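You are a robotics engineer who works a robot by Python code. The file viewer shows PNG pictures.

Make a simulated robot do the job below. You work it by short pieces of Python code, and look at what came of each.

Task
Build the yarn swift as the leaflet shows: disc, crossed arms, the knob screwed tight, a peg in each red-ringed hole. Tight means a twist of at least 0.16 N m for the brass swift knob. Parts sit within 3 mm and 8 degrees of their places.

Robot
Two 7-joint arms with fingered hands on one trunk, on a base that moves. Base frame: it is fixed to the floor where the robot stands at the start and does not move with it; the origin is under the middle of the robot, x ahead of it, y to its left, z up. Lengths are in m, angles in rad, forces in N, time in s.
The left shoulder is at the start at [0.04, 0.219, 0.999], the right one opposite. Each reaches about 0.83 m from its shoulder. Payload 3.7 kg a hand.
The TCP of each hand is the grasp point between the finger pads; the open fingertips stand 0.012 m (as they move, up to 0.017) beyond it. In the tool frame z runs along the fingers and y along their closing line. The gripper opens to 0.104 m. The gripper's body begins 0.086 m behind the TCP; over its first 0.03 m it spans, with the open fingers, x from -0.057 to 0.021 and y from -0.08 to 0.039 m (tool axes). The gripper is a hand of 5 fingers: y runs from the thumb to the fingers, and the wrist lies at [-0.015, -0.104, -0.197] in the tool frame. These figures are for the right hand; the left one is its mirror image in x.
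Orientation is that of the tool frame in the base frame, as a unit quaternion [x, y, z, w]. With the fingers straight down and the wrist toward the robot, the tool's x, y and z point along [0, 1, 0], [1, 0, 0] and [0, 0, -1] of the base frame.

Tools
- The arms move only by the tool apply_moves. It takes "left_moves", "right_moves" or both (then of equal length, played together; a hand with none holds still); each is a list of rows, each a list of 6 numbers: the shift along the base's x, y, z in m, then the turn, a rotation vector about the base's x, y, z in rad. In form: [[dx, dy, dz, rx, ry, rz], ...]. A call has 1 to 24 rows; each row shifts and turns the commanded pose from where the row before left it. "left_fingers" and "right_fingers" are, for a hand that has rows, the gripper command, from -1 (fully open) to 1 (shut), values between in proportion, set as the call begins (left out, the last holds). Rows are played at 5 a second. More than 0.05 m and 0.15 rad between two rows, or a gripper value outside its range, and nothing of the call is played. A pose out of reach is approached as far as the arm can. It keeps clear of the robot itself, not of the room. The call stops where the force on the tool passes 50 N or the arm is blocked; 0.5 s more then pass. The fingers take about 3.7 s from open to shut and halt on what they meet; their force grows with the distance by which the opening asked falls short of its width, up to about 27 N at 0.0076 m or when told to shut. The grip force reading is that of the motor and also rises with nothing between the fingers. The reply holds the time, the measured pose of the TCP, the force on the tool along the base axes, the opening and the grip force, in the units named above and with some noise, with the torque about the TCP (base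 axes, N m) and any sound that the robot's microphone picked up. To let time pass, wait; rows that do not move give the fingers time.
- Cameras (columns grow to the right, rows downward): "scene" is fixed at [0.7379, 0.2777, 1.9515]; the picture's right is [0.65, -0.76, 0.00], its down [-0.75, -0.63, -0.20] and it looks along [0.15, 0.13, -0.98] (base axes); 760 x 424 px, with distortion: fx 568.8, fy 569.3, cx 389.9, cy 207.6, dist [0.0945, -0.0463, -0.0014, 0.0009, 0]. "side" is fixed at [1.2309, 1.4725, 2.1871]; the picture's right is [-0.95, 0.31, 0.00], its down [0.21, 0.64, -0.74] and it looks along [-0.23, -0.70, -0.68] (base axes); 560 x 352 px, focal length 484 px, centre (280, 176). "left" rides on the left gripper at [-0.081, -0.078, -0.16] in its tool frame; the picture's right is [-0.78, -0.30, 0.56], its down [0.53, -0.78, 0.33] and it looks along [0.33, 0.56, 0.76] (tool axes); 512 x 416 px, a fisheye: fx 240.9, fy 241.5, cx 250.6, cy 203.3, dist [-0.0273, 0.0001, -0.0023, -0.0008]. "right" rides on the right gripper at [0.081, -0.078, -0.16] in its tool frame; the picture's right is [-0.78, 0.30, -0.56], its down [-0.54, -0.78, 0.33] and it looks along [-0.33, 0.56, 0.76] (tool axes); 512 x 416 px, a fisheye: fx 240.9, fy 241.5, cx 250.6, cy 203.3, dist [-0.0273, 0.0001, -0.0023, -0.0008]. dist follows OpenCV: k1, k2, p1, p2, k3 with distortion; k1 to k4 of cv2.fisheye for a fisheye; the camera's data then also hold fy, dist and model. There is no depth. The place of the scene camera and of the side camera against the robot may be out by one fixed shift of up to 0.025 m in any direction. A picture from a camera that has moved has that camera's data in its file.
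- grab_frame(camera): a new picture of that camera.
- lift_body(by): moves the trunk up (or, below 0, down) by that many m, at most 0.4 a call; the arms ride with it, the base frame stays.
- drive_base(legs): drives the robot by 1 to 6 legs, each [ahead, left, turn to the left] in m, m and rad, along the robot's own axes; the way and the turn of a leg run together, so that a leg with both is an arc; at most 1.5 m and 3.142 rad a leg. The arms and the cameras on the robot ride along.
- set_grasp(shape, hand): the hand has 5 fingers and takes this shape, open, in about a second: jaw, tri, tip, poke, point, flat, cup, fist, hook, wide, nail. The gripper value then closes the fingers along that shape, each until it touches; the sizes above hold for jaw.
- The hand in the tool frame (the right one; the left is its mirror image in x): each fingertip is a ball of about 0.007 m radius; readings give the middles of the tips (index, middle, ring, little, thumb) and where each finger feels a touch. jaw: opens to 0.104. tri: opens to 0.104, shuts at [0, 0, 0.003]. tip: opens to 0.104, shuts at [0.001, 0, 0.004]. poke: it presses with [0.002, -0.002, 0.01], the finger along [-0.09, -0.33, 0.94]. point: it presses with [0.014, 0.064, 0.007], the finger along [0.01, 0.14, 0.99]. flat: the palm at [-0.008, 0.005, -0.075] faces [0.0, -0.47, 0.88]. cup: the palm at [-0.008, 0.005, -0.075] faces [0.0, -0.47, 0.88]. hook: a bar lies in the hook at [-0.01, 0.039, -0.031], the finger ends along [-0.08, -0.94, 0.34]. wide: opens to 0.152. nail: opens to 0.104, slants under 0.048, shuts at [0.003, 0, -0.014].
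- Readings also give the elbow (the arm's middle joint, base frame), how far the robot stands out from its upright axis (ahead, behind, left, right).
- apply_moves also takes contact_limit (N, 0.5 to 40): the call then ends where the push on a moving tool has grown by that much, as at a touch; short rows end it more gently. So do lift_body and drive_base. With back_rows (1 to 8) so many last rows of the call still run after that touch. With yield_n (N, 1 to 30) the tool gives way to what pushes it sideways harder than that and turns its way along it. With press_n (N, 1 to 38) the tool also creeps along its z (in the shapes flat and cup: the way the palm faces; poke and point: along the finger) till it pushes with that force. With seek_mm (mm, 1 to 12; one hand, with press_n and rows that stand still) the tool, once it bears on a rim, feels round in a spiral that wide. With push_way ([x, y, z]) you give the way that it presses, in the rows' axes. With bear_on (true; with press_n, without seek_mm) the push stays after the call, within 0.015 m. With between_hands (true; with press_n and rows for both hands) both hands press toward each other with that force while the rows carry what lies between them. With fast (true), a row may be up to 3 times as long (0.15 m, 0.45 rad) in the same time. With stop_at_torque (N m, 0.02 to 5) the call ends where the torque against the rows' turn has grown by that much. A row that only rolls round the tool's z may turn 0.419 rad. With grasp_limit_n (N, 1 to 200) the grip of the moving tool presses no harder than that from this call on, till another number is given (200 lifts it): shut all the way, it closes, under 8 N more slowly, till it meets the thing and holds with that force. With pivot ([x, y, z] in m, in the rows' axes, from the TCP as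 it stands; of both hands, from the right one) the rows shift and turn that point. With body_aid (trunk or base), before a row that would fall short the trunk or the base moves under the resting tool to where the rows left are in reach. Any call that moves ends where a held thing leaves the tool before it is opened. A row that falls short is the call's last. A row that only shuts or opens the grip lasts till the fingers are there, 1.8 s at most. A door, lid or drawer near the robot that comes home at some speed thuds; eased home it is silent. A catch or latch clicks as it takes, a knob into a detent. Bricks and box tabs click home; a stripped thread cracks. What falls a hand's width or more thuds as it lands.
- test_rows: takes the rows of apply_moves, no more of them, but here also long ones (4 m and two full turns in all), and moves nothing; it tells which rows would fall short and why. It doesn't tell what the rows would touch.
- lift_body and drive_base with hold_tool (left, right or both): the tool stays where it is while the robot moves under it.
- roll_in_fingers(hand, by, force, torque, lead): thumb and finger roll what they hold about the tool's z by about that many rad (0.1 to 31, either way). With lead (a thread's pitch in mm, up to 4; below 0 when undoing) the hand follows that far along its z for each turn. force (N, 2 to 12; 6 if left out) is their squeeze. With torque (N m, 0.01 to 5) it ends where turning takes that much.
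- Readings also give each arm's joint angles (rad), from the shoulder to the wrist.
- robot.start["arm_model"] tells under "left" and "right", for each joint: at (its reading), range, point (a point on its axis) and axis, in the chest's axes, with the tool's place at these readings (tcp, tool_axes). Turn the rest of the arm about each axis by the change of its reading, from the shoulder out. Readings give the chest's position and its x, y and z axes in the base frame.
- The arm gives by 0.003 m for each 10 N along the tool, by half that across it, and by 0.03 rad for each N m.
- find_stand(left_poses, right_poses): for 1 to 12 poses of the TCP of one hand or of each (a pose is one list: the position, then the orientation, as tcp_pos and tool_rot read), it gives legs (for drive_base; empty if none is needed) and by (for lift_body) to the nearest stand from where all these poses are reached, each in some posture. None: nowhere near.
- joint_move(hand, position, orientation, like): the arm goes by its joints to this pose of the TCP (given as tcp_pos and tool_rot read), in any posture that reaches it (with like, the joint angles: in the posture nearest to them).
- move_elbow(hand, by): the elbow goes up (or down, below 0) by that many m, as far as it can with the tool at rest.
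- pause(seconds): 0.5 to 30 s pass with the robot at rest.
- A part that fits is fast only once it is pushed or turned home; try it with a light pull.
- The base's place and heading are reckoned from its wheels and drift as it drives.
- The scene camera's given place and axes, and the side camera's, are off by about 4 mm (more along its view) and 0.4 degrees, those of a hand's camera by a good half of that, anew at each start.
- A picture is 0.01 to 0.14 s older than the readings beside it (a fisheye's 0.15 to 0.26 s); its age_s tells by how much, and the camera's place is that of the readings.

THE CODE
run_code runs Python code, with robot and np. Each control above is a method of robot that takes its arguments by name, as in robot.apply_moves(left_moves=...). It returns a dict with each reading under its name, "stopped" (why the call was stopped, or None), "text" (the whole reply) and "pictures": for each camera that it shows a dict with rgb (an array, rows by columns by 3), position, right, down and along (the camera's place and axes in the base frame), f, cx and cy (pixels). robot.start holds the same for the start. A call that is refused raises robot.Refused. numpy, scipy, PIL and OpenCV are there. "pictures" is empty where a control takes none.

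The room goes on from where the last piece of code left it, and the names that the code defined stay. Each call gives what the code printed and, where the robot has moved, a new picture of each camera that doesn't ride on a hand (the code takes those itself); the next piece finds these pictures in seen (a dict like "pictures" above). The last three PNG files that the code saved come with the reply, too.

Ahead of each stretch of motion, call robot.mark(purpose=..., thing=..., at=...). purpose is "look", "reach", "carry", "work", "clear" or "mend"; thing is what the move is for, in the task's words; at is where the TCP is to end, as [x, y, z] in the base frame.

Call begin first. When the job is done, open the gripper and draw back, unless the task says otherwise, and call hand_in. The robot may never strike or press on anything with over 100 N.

Request:
begin()

```text
The code runs in /workdir/runs/start0.
t: 0.0
left_tcp_pos: [0.4392, 0.4272, 1.1613]
left_tool_rot: [0.707, 0.708, -0.002, 0.0]
left_wrist_force: [-1.1, 0.1, -0.2]
left_wrist_torque: [-0.03, -0.02, 0.0]
left_grip_width: 0.1037
left_grip_force: 0.1
left_shape: jaw
left_fingertips: [[-0.0059, 0.058, 0.0031], [0.0106, 0.0588, 0.004], [0.0279, 0.06, -0.0006], [0.0429, 0.0567, -0.0188], [-0.0002, -0.0588, 0.0017]]
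left_joint angles: [2.112, 0.997, -1.0, 1.271, 1.358, -2.011, 0.209]
left_elbow: [0.1921, 0.4764, 1.1065]
right_tcp_pos: [0.4256, 0.0349, 1.1612]
right_tool_rot: [0.708, 0.707, 0.0, -0.001]
right_wrist_force: [0.6, 0.5, -0.1]
right_wrist_torque: [0.03, -0.03, 0.02]
right_grip_width: 0.1038
right_grip_force: 0.3
right_shape: jaw
right_fingertips: [[0.0055, 0.0581, 0.0029], [-0.0111, 0.058, 0.0045], [-0.0274, 0.0584, 0.0001], [-0.043, 0.056, -0.019], [0.0008, -0.0593, 0.0021]]
right_joint angles: [2.283, 0.099, -1.257, 1.274, -1.6, 1.895, -1.962]
right_elbow: [0.2755, -0.2344, 1.2113]
trunk travel left (down, up): [-0.236, 0.236]
robot x, y, heading: [-0.0001, -0.0019, -0.001]
stands out: [0.515, 0.424, 0.55, 0.302]
chest position: [0.0018, 0.0029, 0.9976]
chest axes: [[1.0, 0.0, -0.0011], [0.0, 1.0, -0.002], [0.0011, 0.002, 1.0]]
at 0 s; pictures: scene, side
```

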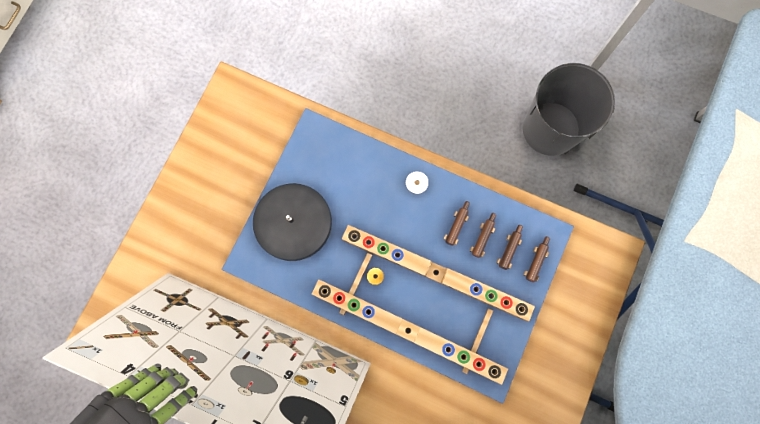

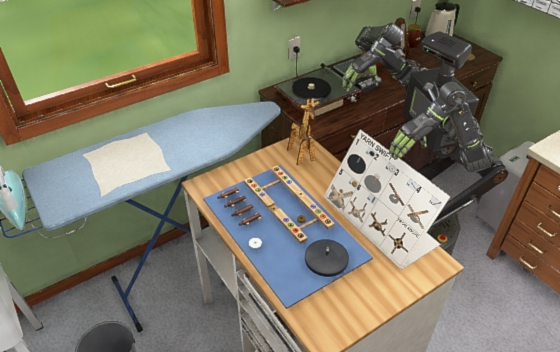

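```python
import numpy as np, cv2
from PIL import Image
print(robot.start.keys())
P=robot.start['pictures']
for k,v in P.items():
    print(k,{a:b for a,b in v.items() if a!='rgb'})
def up(rgb,box,s,name):
    im=Image.fromarray(rgb).crop(box); im=im.resize((int(im.width*s),int(im.height*s)),Image.LANCZOS); im.save(name)
up(P['scene']['rgb'],(30,260,390,424),4,'a.png')
up(P['side']['rgb'],(310,120,460,280),7,'b.png')
up(P['scene']['rgb'],(220,100,600,410),3.5,'c.png')
print(robot.start['arm_model'])
```

```text
dict_keys(['stopped', 'text', 't', 'left_tcp_pos', 'left_tool_rot', 'left_wrist_force', 'left_wrist_torque', 'left_grip_width', 'left_grip_force', 'left_shape', 'left_fingertips', 'left_joint angles', 'left_elbow', 'right_tcp_pos', 'right_tool_rot', 'right_wrist_force', 'right_wrist_torque', 'right_grip_width', 'right_grip_force', 'right_shape', 'right_fingertips', 'right_joint angles', 'right_elbow', 'trunk travel left (down, up)', 'robot x, y, heading', 'stands out', 'chest position', 'chest axes', 'pictures', 'arm_model'])
scene {'position': array([0.7379, 0.2777, 1.9515]), 'right': array([ 0.6463, -0.7631,  0.    ]), 'down': array([-0.7477, -0.6332, -0.1997]), 'along': array([ 0.1524,  0.1291, -0.9799]), 'f': 568.8, 'cx': 389.9, 'cy': 207.6, 'fy': 569.3, 'dist': array([ 0.0945, -0.0463, -0.0014,  0.0009,  0.    ]), 'model': 'radial', 'age_s': 0.04}
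right {'position': array([0.3465, 0.1158, 1.3226]), 'right': array([ 0.2969, -0.775 ,  0.5578]), 'down': array([-0.776 , -0.5364, -0.3321]), 'along': array([ 0.5566, -0.3342, -0.7607]), 'f': 240.9, 'cx': 250.6, 'cy': 203.3, 'fy': 241.5, 'dist': array([-0.0273,  0.0001, -0.0023, -0.0008]), 'model': 'fisheye', 'age_s': 0.191}
left {'position': array([0.3611, 0.3456, 1.3193]), 'right': array([-0.2959, -0.7768, -0.5558]), 'down': array([-0.7778,  0.5337, -0.3318]), 'along': array([ 0.5544,  0.3341, -0.7622]), 'f': 240.9, 'cx': 250.6, 'cy': 203.3, 'fy': 241.5, 'dist': array([-0.0273,  0.0001, -0.0023, -0.0008]), 'model': 'fisheye', 'age_s': 0.176}
side {'position': array([1.2309, 1.4725, 2.1871]), 'right': array([-0.9506,  0.3105,  0.    ]), 'down': array([ 0.2097,  0.642 , -0.7374]), 'along': array([-0.229 , -0.701 , -0.6754]), 'f': 483.6, 'cx': 280.0, 'cy': 176.0, 'age_s': 0.053}
{'left': {'at': [2.11185, 0.99588, -0.99972, 1.2713, 1.35717, -2.01132, 0.21014], 'range': [[-1.15192, 2.96706], [-0.40143, 2.56563], [-2.56563, 2.56563], [0.03491, 2.51327], [-2.86234, 2.86234], [-2.00713, 2.00713], [-3.00197, 3.00197]], 'point': [[0.0389, 0.1486, 0.0009], [0.0389, 0.2171, 0.0011], [0.0832, 0.2969, 0.0279], [0.1932, 0.474, 0.1071], [0.2422, 0.4748, 0.1894], [0.3316, 0.4367, 0.3632], [0.3648, 0.4369, 0.3193]], 'axis': [[0.0, -1.0, -0.002], [-0.5159, -0.0017, 0.8566], [-0.4658, -0.8387, -0.2822], [0.8226, -0.2929, -0.4873], [-0.449, 0.1912, -0.8728], [-0.1664, -0.9776, -0.1285], [-0.6027, -0.0023, 0.798]], 'slides': [False, False, False, False, False, False, False], 'tcp': [0.4363, 0.4223, 0.166], 'tool_axes': [[-0.0001, 1.0, 0.0028], [1.0, 0.0001, 0.0011], [0.0011, 0.0028, -1.0]]}, 'right': {'at': [2.28359, 0.10018, -1.25681, 1.27357, -1.60047, 1.89595, -1.96175], 'range': [[-1.15192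, 2.96706], [-0.40143, 2.56563], [-2.56563, 2.56563], [0.03491, 2.51327], [-2.86234, 2.86234], [-2.00713, 2.00713], [-3.00197, 3.00197]], 'point': [[0.0389, -0.1526, 0.0003], [0.0389, -0.2211, 0.0002], [0.1105, -0.2308, 0.0622], [0.2749, -0.2343, 0.2127], [0.299, -0.1599, 0.268], [0.318, 0.0143, 0.3626], [0.3512, 0.0144, 0.3187]], 'axis': [[0.0, -1.0, -0.002], [0.6547, 0.0015, -0.7559], [0.7521, -0.1012, 0.6512], [-0.646, -0.3088, 0.6981], [0.0956, 0.8746, 0.4753], [-0.7378, 0.3829, -0.556], [0.6027, 0.0025, -0.798]], 'slides': [False, False, False, False, False, False, False], 'tcp': [0.4227, 0.0299, 0.1655], 'tool_axes': [[0.0, 1.0, 0.0032], [1.0, 0.0, 0.0011], [0.0011, 0.0032, -1.0]]}}
at 0 s; pictures: a.png, b.png, c.png
```

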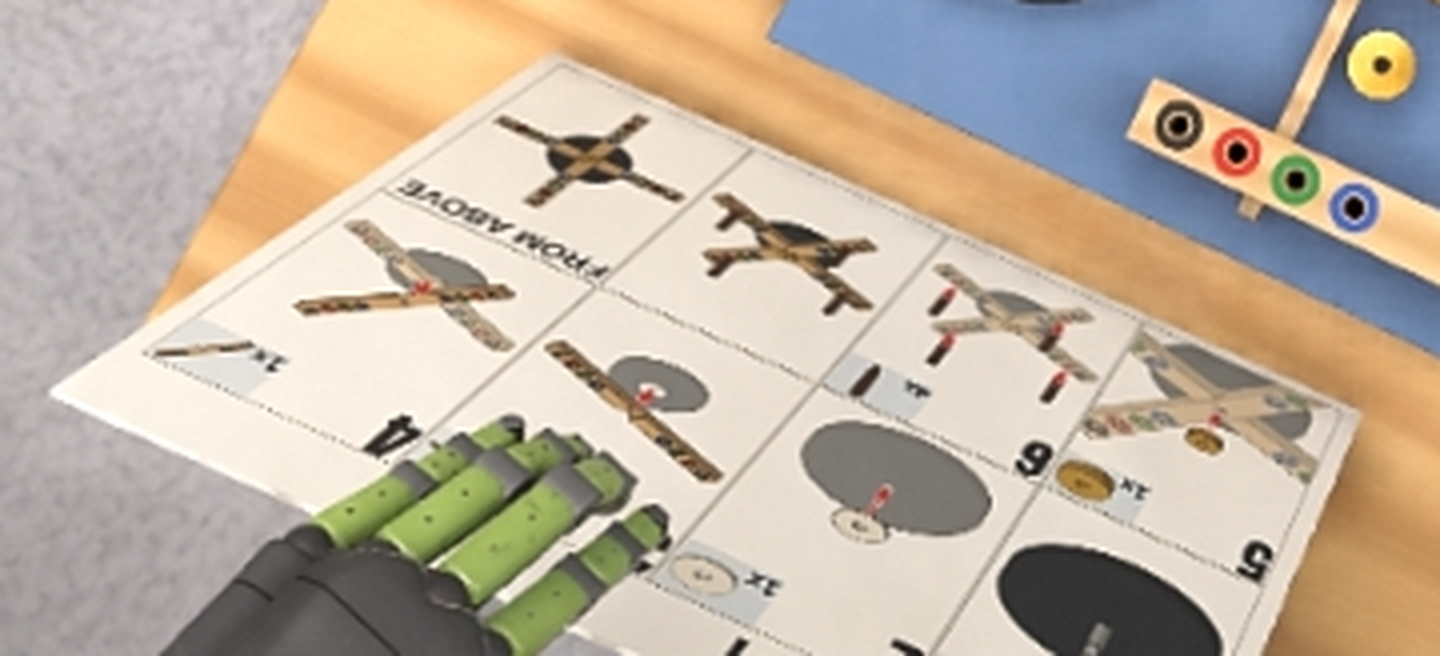

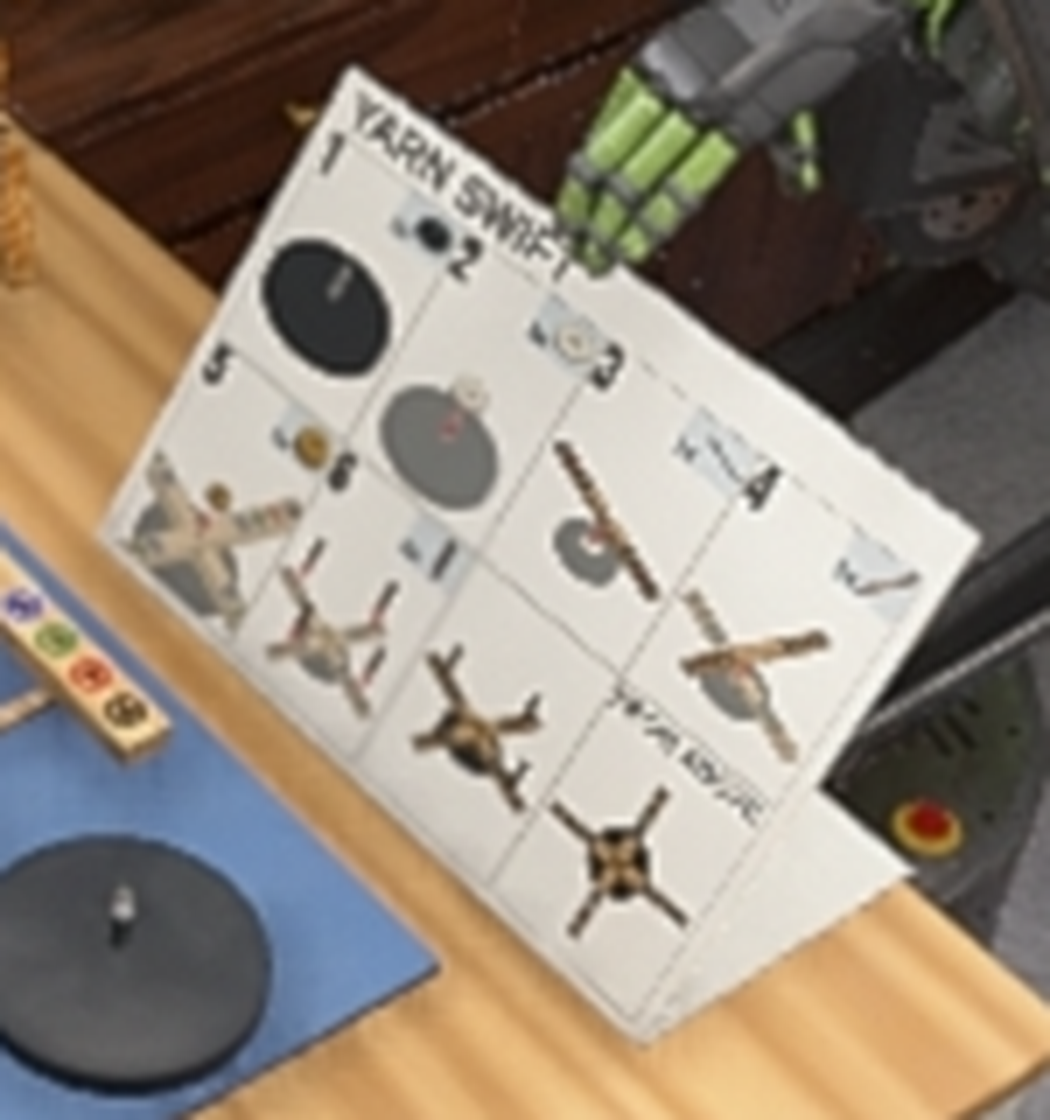

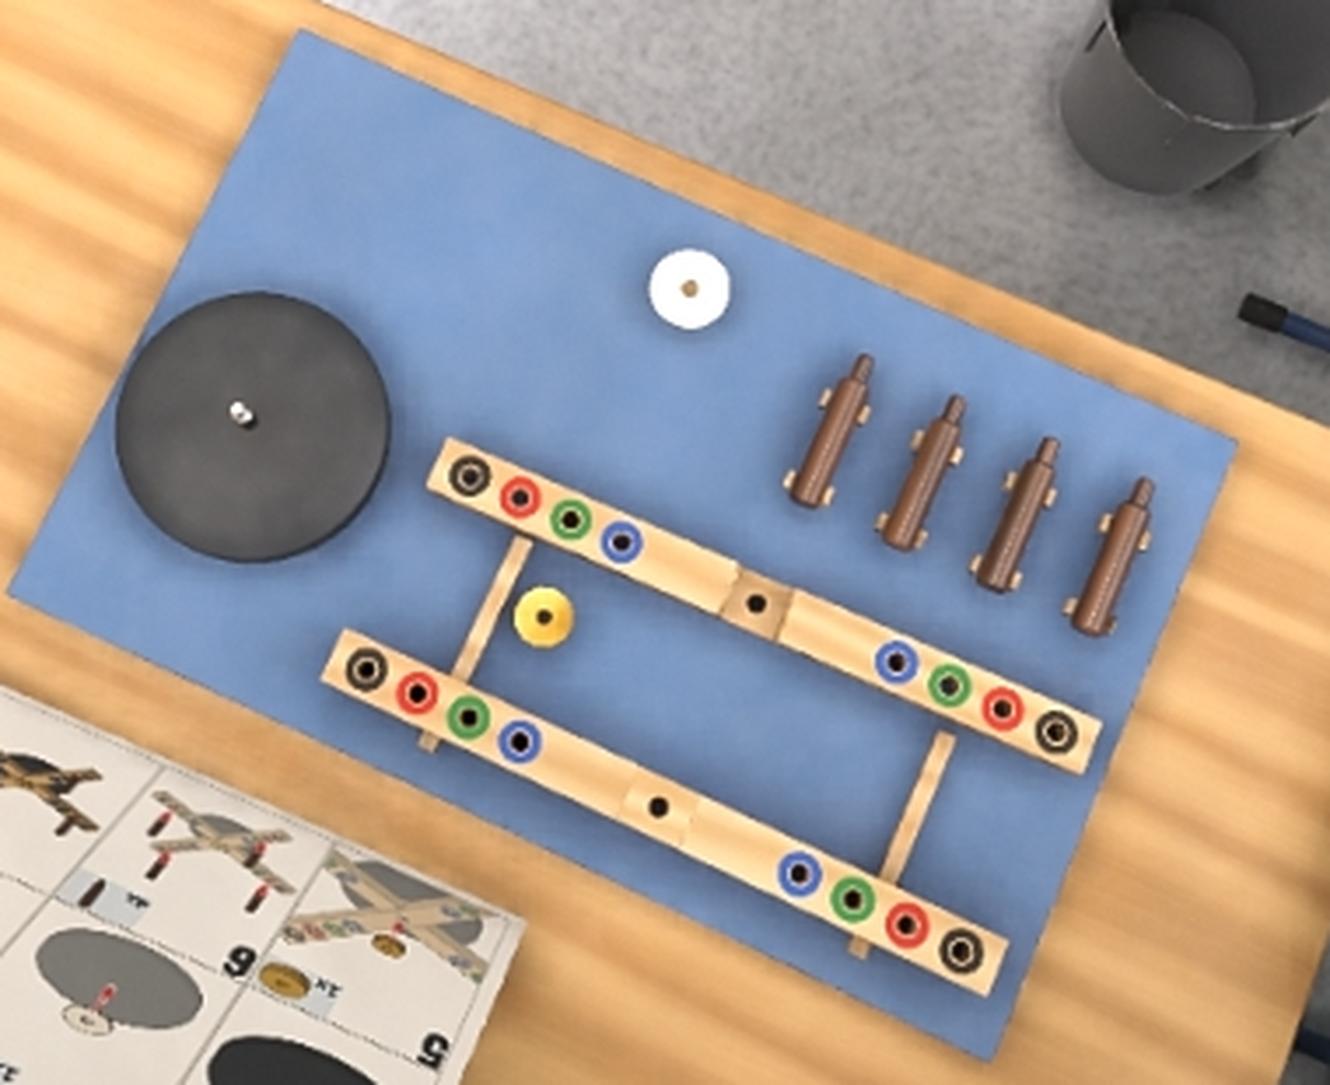

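```python
up(P['left']['rgb'],(0,0,512,416),2.5,'a.png')
up(P['right']['rgb'],(0,0,512,416),2.5,'b.png')
up(P['side']['rgb'],(180,140,400,320),6,'c.png')
```

```text
at 0 s; pictures: a.png, b.png, c.png
```

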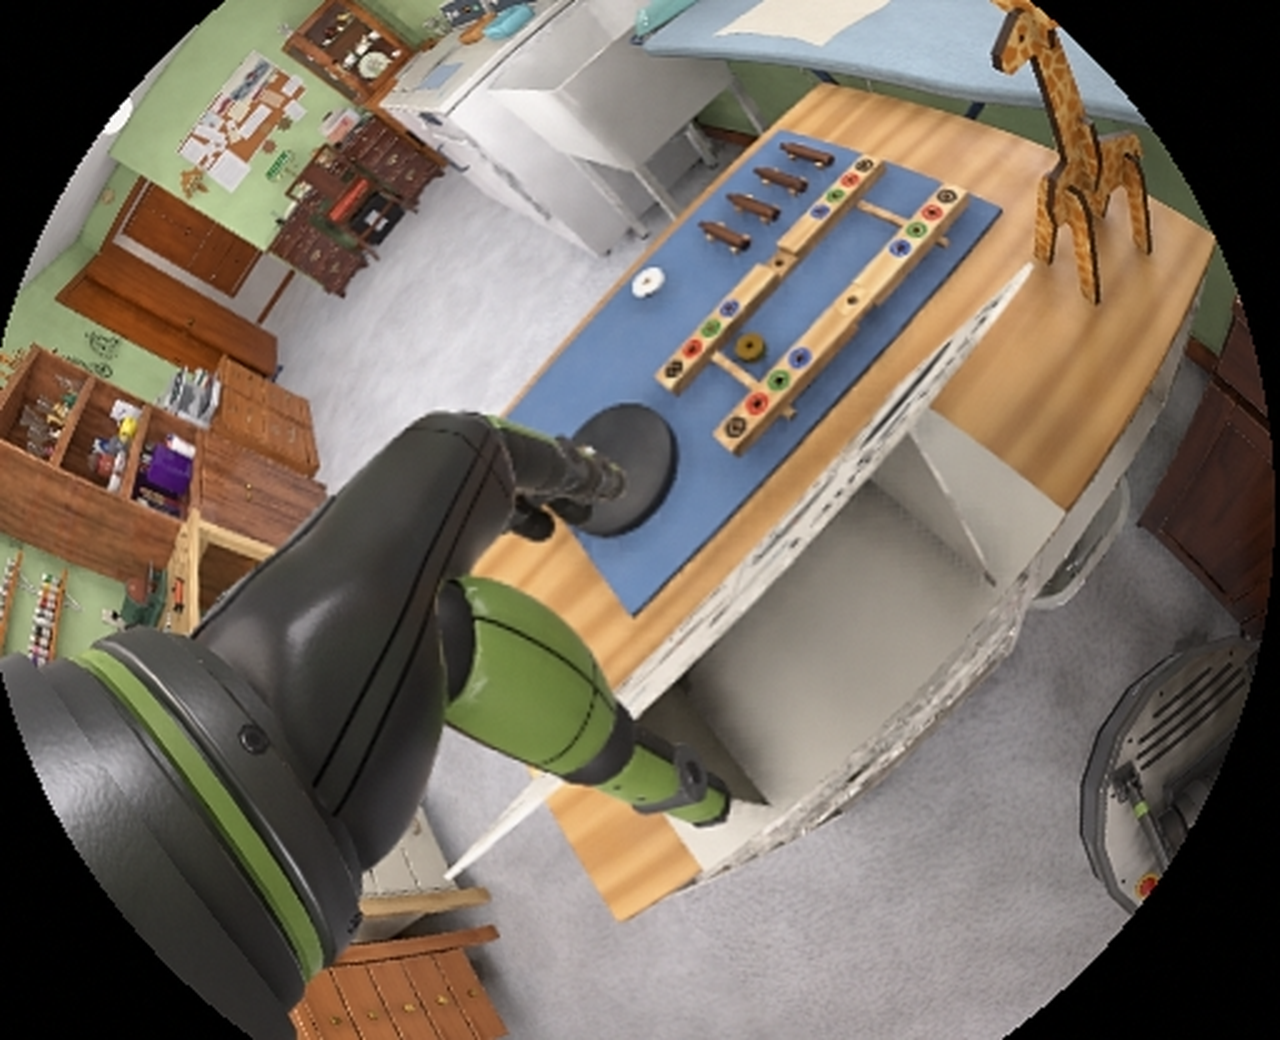

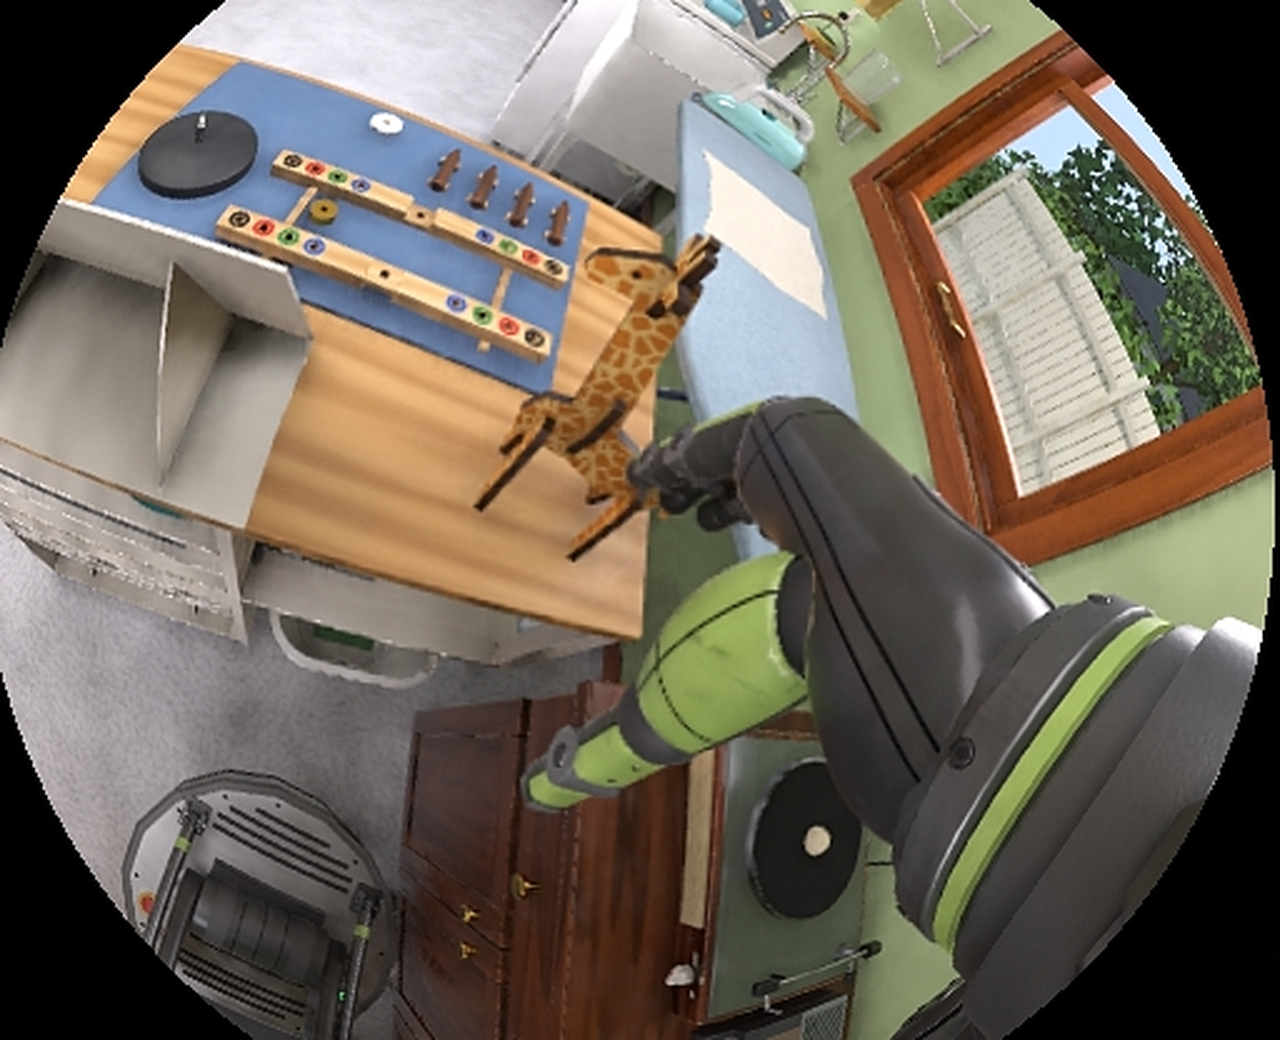

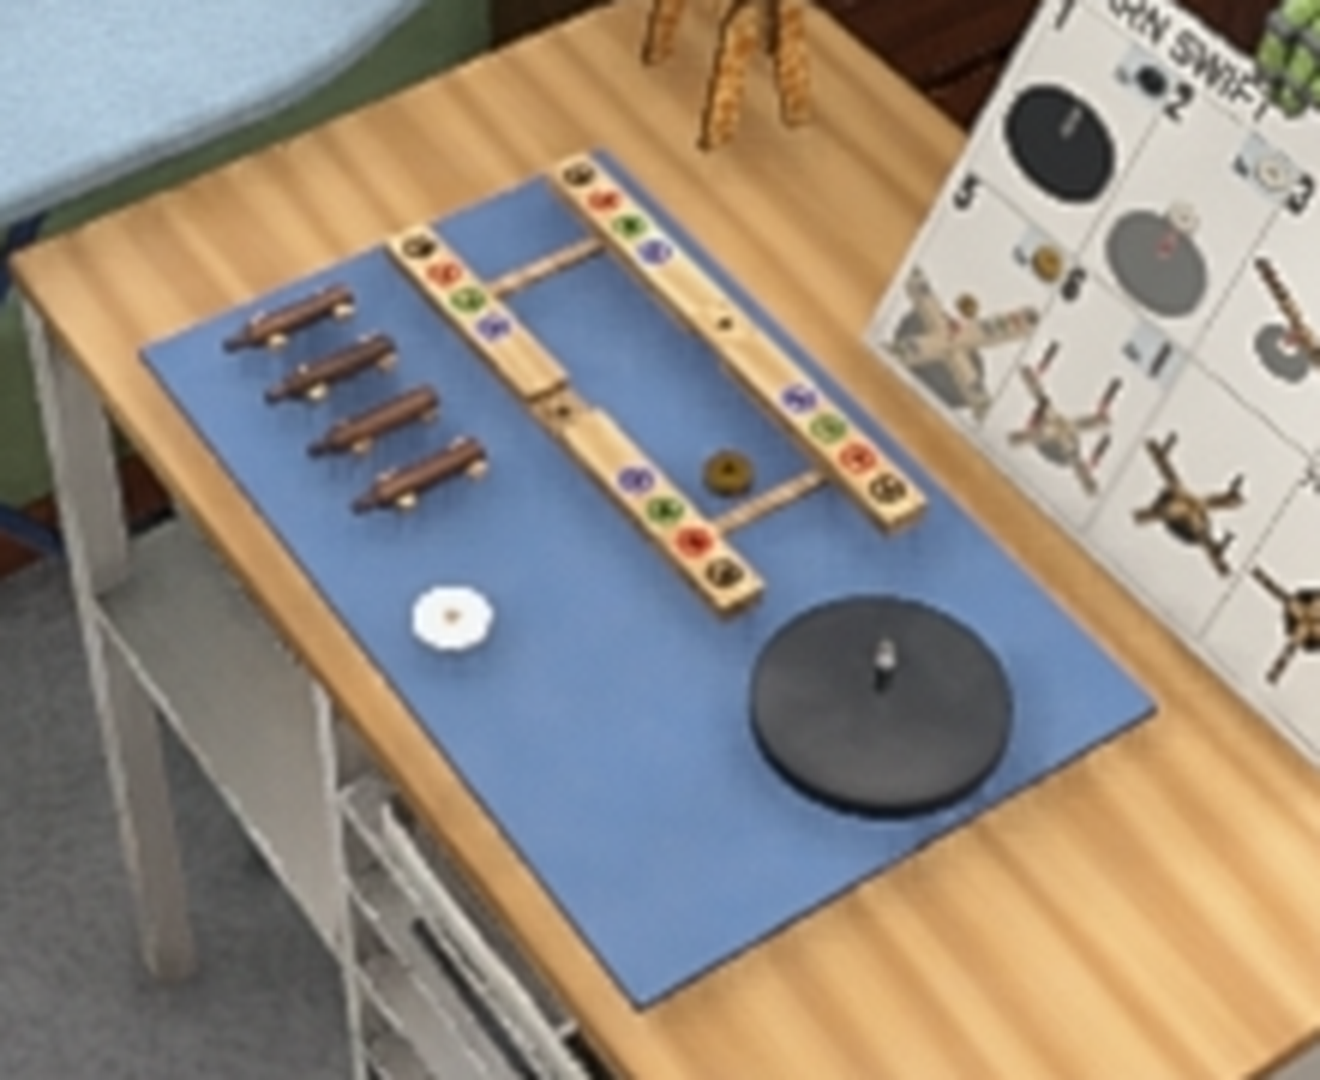

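```python
from scipy.spatial.transform import Rotation as Rot
from scipy.optimize import least_squares
def Rm(c):
    R=np.array([c['right'],c['down'],c['along']],float)
    u,s,vt=np.linalg.svd(R); return u@vt
def Kof(c): return np.array([[c['f'],0,c['cx']],[0,c.get('fy',c['f']),c['cy']],[0,0,1.]])
def proj(c,X):
    X=np.atleast_2d(np.array(X,float)); p=(X-c['position'])@Rm(c).T
    fx,fy=c['f'],c.get('fy',c['f'])
    if c.get('model')=='fisheye':
        r=np.hypot(p[:,0],p[:,1]); th=np.arctan2(r,p[:,2]); k=c['dist']
        td=th*(1+k[0]*th**2+k[1]*th**4+k[2]*th**6+k[3]*th**8)
        x=p[:,0]/np.maximum(r,1e-12)*td; y=p[:,1]/np.maximum(r,1e-12)*td
    else:
        x=p[:,0]/p[:,2]; y=p[:,1]/p[:,2]
        if 'dist' in c:
            k1,k2,p1,p2,k3=c['dist']; r2=x*x+y*y; g=1+k1*r2+k2*r2*r2+k3*r2**3
            x,y=x*g+2*p1*x*y+p2*(r2+2*x*x), y*g+p1*(r2+2*y*y)+2*p2*x*y
    return np.c_[fx*x+c['cx'],fy*y+c['cy']]
def ray(c,uv):
    uv=np.array(uv,float).reshape(-1,1,2)
    if c.get('model')=='fisheye':
        xd=(uv[:,0,0]-c['cx'])/c['f']; yd=(uv[:,0,1]-c['cy'])/c['fy']; td=np.hypot(xd,yd); th=td.copy(); k=c['dist']
        for i in range(30): th=td/(1+k[0]*th**2+k[1]*th**4+k[2]*th**6+k[3]*th**8)
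        d=np.c_[xd/td*np.sin(th),yd/td*np.sin(th),np.cos(th)]
    else:
        n=cv2.undistortPoints(uv,Kof(c),np.array(c.get('dist',np.zeros(5)),float)).reshape(-1,2); d=np.c_[n,np.ones(len(n))]
    d=d@Rm(c); d/=np.linalg.norm(d,axis=1,keepdims=True)
    return d if len(d)>1 else d[0]
def onz(c,uv,z):
    d=np.atleast_2d(ray(c,uv)); X=c['position']+d*((z-c['position'][2])/d[:,2])[:,None]
    return X if len(X)>1 else X[0]
def tri(obs):
    A=np.zeros((3,3));b=np.zeros(3)
    for c,uv in obs:
        d=ray(c,uv);M=np.eye(3)-np.outer(d,d);A+=M;b+=M@c['position']
    X=np.linalg.solve(A,b)
    return X,[np.round(proj(c,X)[0]-uv,1) for c,uv in obs]
np.set_printoptions(precision=4,suppress=True,linewidth=160)
def grab(cam,n=1):
    ims=[]
    for i in range(n):
        r=robot.grab_frame(camera=cam); c=dict(r['pictures'][cam]); ims.append(c['rgb'].astype(float))
    c['rgb']=np.mean(ims,0).round().astype(np.uint8); c['rd']={k:v for k,v in r.items() if k not in('pictures',)}
    return c
S0=grab('scene',6); D0=grab('side',6); L0=grab('left',4); R0=grab('right',4)
print(S0['rd']['text'])
sc=lambda x,y:(220+(x+.5)/3.5-.5,100+(y+.5)/3.5-.5)
sd=lambda x,y:(180+(x+.5)/6-.5,140+(y+.5)/6-.5)
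hc=lambda x,y:((x+.5)/2.5-.5,(y+.5)/2.5-.5)
pts={'A_k1':[sc(470,476),sd(724,574),hc(674,369),hc(292,161)],
'A_k2':[sc(1056,733),sd(419,246),hc(864,165),hc(553,267)],
'B_k1':[sc(366,669),sd(887,490),hc(737,427),hc(239,218)],
'B_k2':[sc(961,950),sd(578,176),hc(947,196),hc(534,338)],
'knob':[sc(544,617),sd(728,469),hc(750,344),hc(323,209)],
'disc':[sc(690,288),sd(452,616),hc(648,282),hc(386,122)],
'matNR':[sc(993,1060),sd(600,147),hc(1001,210),hc(552,394)],
'matFR':[sc(1238,440),sd(140,350),hc(781,129),hc(588,206)],
}
for k,v in pts.items():
    print(k,tri(list(zip([S0,D0,L0,R0],v))), tri(list(zip([S0,D0],v[:2])))[0], tri(list(zip([L0,R0],v[2:])))[0])
up(D0['rgb'],(0,0,560,352),2.6,'a.png');up(S0['rgb'],(0,0,760,424),2,'b.png')
```

```text
taken
A_k1 (array([0.8125, 0.435 , 0.8689]), [array([-1.5,  3.7]), array([1.1, 2.4]), array([-0.9, -2.2]), array([ 1.9, -0.7])]) [0.8179 0.4355 0.8842] [0.8045 0.4359 0.8695]
A_k2 (array([0.9104, 0.1089, 0.869 ]), [array([-2.1,  3. ]), array([0.7, 2.8]), array([-0.9, -2.4]), array([ 2.3, -0.1])]) [0.9137 0.1124 0.8885] [0.8993 0.1144 0.8707]
B_k1 (array([0.698 , 0.4078, 0.8762]), [array([-1.3,  3.8]), array([1.1, 2. ]), array([-1.3, -2.7]), array([ 1.6, -0.4])]) [0.7046 0.4091 0.8906] [0.6904 0.4081 0.8781]
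B_k2 (array([0.7905, 0.0799, 0.8744]), [array([-1.9,  3.2]), array([0.7, 2.6]), array([-1.1, -2.6]), array([2.4, 0. ])]) [0.7954 0.0845 0.8936] [0.7808 0.0854 0.8768]
knob (array([0.7805, 0.3544, 0.866 ]), [array([-1.5,  3.6]), array([1.1, 2.3]), array([-1.1, -2.1]), array([ 2.3, -0.6])]) [0.7863 0.3557 0.8817] [0.7696 0.355  0.8701]
disc (array([0.9731, 0.4117, 0.8616]), [array([-1.6,  3.8]), array([1.1, 2.8]), array([-1.3, -2.1]), array([ 2. , -0.2])]) [0.9769 0.4122 0.8788] [0.9568 0.4113 0.8665]
matNR (array([0.7593, 0.0307, 0.85  ]), [array([-2.4,  2.8]), array([0.6, 2.7]), array([-1. , -4.1]), array([1.3, 0.8])]) [0.7644 0.0353 0.8704] [0.7552 0.0352 0.8466]
matFR (array([1.1046, 0.1254, 0.8467]), [array([-2.1,  4.2]), array([0.3, 3.1]), array([-0.8, -1.4]), array([ 2.4, -0.6])]) [1.1053 0.1308 0.8694] [1.0876 0.1303 0.8499]
at 0 s; pictures: a.png, b.png
```

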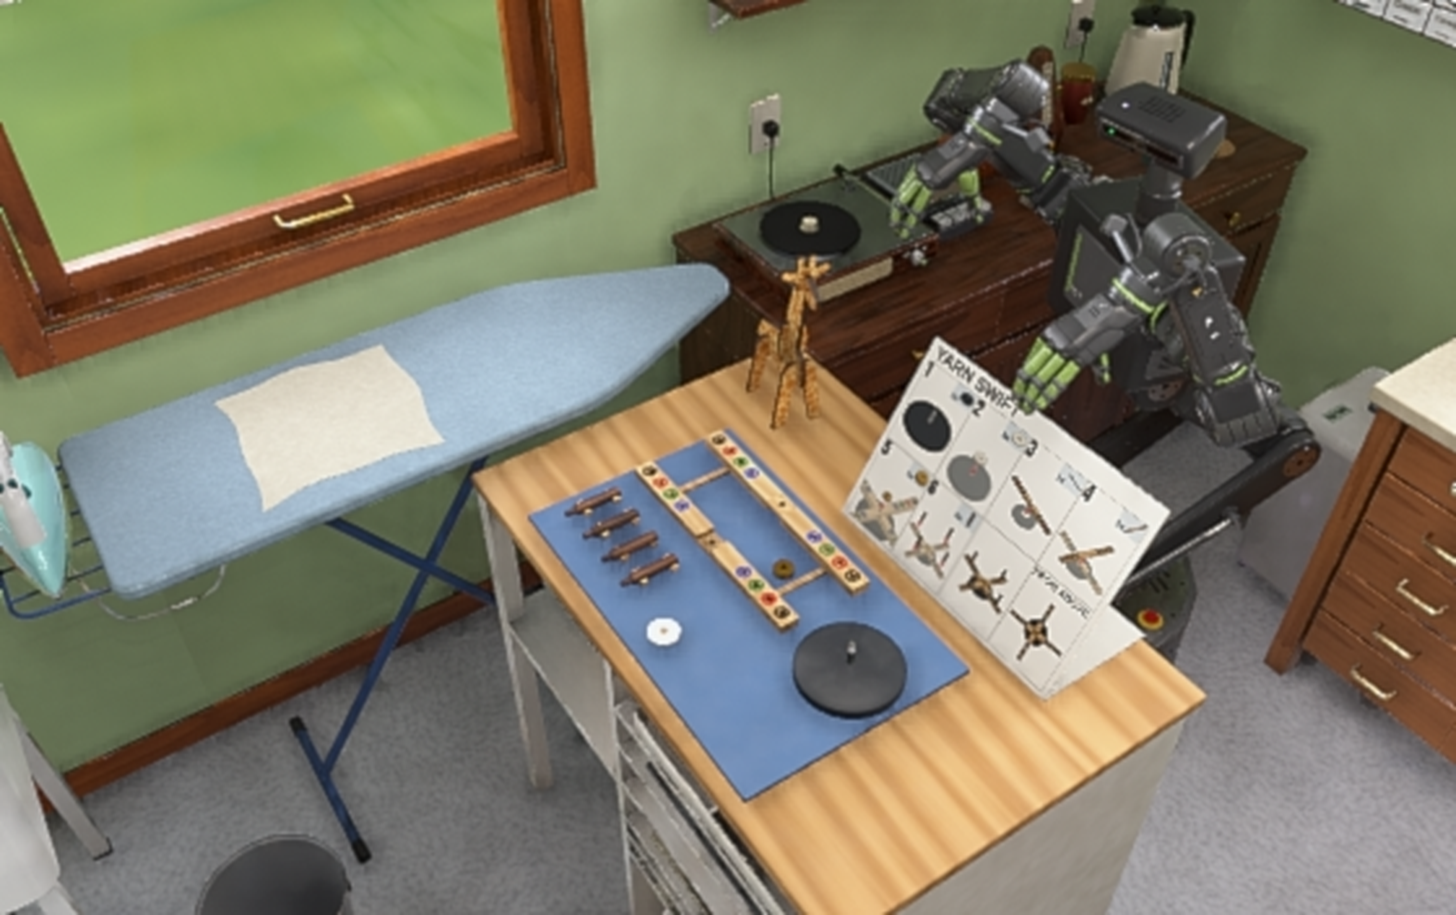

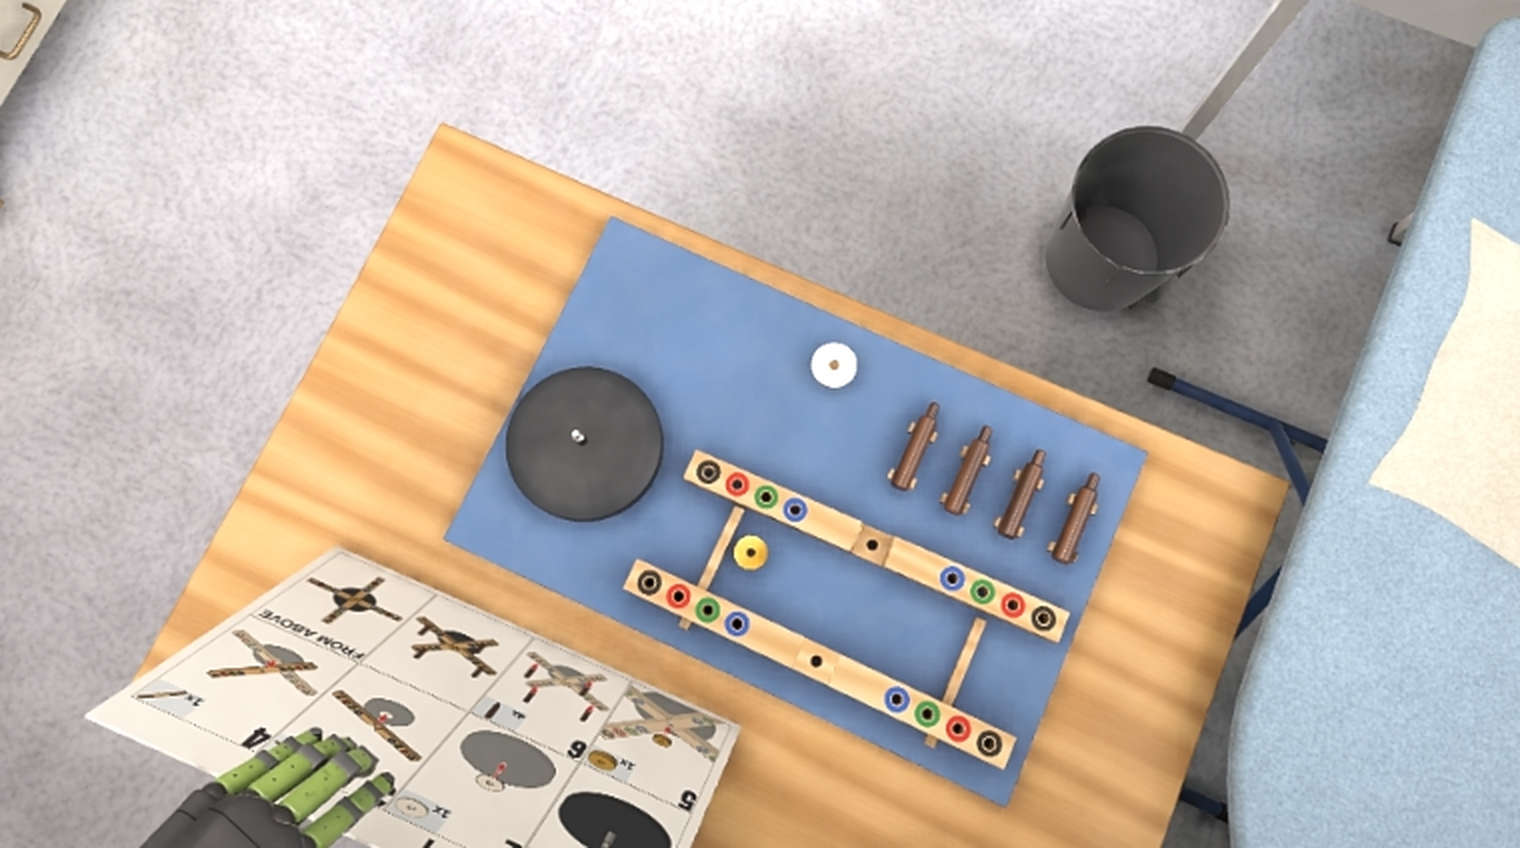

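```python
def adj(c,dp,dr):
    c=dict(c); R=Rm(c)@Rot.from_rotvec(dr).as_matrix().T
    c['position']=c['position']+dp; c['right'],c['down'],c['along']=R; return c
pts.update({'A_c':[sc(757,604),sd(563,412),hc(779,263),hc(420,215)],'B_c':[sc(658,807),sd(724,323),hc(851,300),hc(384,273)],
'matNL':[sc(8,596),sd(1158,708),hc(635,614),None],'matFL':[sc(301,28),sd(640,1008),None,hc(238,61)],
'tFR':[(1290/2-.25,483/2-.25),sd(10,258),hc(820,84),hc(664,236)]})
cams0=[S0,D0,L0,R0]
names=list(pts)
X0=np.array([tri([(c,u) for c,u in zip(cams0,pts[n]) if u is not None])[0] for n in names])
def unpack(p):
    sh=p[:3];q=p[3:27].reshape(4,6)
    return [adj(c,q[i,:3]+(sh if i<2 else 0),q[i,3:]) for i,c in enumerate(cams0)],p[27:].reshape(-1,3),sh,q
def res(p):
    cs,X,sh,q=unpack(p);r=[sh/0.015]
    for i in range(4):
        s=1 if i<2 else .55
        r+= [q[i,:3]/(0.003*s),q[i,3:]/(0.005*s)]
    for n,x in zip(names,X):
        for c,u in zip(cs,pts[n]):
            if u is not None: r.append((proj(c,x)[0]-u)/(0.8 if n[0] in 'mt' else 0.3))
    return np.concatenate(r)
o=least_squares(res,np.r_[np.zeros(27),X0.ravel()],loss='soft_l1')
cs,X,sh,q=unpack(o.x);print(sh,q,o.cost)
for n,x in zip(names,X):print(n,x)
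S,D,Lc,Rc=cs
zt=0.85
print('table',onz(S,[(221,61.5),(645,241)],zt),onz(D,[(1207/2.6,696/2.6),(472/2.6,476/2.6)],zt),onz(Rc,[hc(641,637)],zt),onz(Lc,[hc(622,921),hc(1213,235)],zt))
print('leaflet',tri([(S,(43,358)),(D,(1171/2.6,511/2.6)),(Lc,hc(447,879))]),tri([(Rc,hc(289,268)),(D,(937/2.6,336/2.6)),(Lc,hc(1031,263))]),onz(S,[(169,274),(370,362)],zt))
print('giraffe top',tri([(D,(803/2.6,259/2.6)),(Rc,hc(708,240))]),onz(D,[(773/2.6,427/2.6),(813/2.6,416/2.6),(750/2.6,391/2.6)],zt))
print('bin',onz(S,[(551,129)],0),'iron foot',onz(S,[(575,187)],0),onz(D,[(365/2.6,860/2.6),(297/2.6,720/2.6)],0))
def topmap(c,z,x0,x1,y0,y1,res_):
    xs=np.arange(x1,x0,-res_);ys=np.arange(y1,y0,-res_)
    XX,YY=np.meshgrid(xs,ys,indexing='ij');Pn=np.c_[XX.ravel(),YY.ravel(),np.full(XX.size,z)]
    uv=proj(c,Pn);d=Pn-c['position'];cosang=d@c['along']/np.linalg.norm(d,axis=1)
    uv[cosang<(0.3 if c.get('model')=='fisheye' else 0.72)]=-10
    uv=uv.reshape(*XX.shape,2).astype(np.float32)
    return cv2.remap(c['rgb'],uv[...,0],uv[...,1],cv2.INTER_CUBIC)
ims=[]
for c in cs:
    m=topmap(c,0,-1,3,-1,3,0.005).copy()
    for g in np.arange(-1,3.01,.5):
        k=int((3-g)/.005);cv2.line(m,(k,0),(k,800),(255,255,0),1);cv2.line(m,(0,k),(800,k),(255,255,0),1)
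        cv2.putText(m,f'y{g}',(k+2,12),0,.45,(255,0,0),1);cv2.putText(m,f'x{g}',(2,k-2),0,.45,(255,0,0),1)
    ims.append(m)
Image.fromarray(np.hstack(ims[:2])).save('a.png');Image.fromarray(np.hstack(ims[2:])).save('b.png')
```

```text
[-0.0072  0.0021 -0.0143] [[-0.0002  0.0001 -0.0004 -0.0008  0.0018  0.    ]
 [-0.      0.     -0.      0.0024  0.0013  0.0021]
 [ 0.0004  0.0005  0.001  -0.0001 -0.0014  0.001 ]
 [-0.0003 -0.0005 -0.0008 -0.0008  0.0004 -0.0017]] 13.025414066787922
A_k1 [0.8096 0.4374 0.8649]
A_k2 [0.9061 0.1124 0.866 ]
B_k1 [0.6959 0.4105 0.8713]
B_k2 [0.7871 0.0837 0.8711]
knob [0.7778 0.3571 0.8617]
disc [0.9691 0.414  0.8581]
matNR [0.7562 0.0341 0.8473]
matFR [1.0994 0.1297 0.8443]
A_c [0.858  0.2747 0.8559]
B_c [0.7413 0.2476 0.8726]
matNL [0.5997 0.5889 0.8421]
matFL [0.945  0.6862 0.8441]
tFR [1.1637 0.0097 0.8393]
table [[0.9064 0.8786 0.85  ]
 [1.1602 0.0119 0.85  ]] [[0.3294 0.7283 0.85  ]
 [1.1628 0.0263 0.85  ]] [ 0.5738 -0.1549  0.85  ] [[ 0.3223  0.7037  0.85  ]
 [ 0.5743 -0.146   0.85  ]]
leaflet (array([0.3844, 0.6201, 1.101 ]), [array([-1.7,  0.3]), array([-0.4,  0. ]), array([ 0.5, -0.3])]) (array([0.5065, 0.2175, 1.1034]), [array([-1.9,  0.8]), array([-0.4, -0.1]), array([-0.2, -0.8])]) [[0.5317 0.6569 0.85  ]
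 [0.6531 0.2631 0.85  ]]
giraffe top (array([0.6489, 0.0571, 1.1598]), [array([-0.1, -0.3]), array([-0.7,  0.1])]) [[ 0.6866  0.0601  0.85  ]
 [ 0.6162  0.0544  0.85  ]
 [ 0.6927 -0.0366  0.85  ]]
bin [1.6125 0.2816 0.    ] iron foot [ 1.4977  0.0911 -0.    ] [[ 1.4917  0.0876  0.    ]
 [ 1.5922 -0.2801  0.    ]]
at 0 s; pictures: a.png, b.png
```

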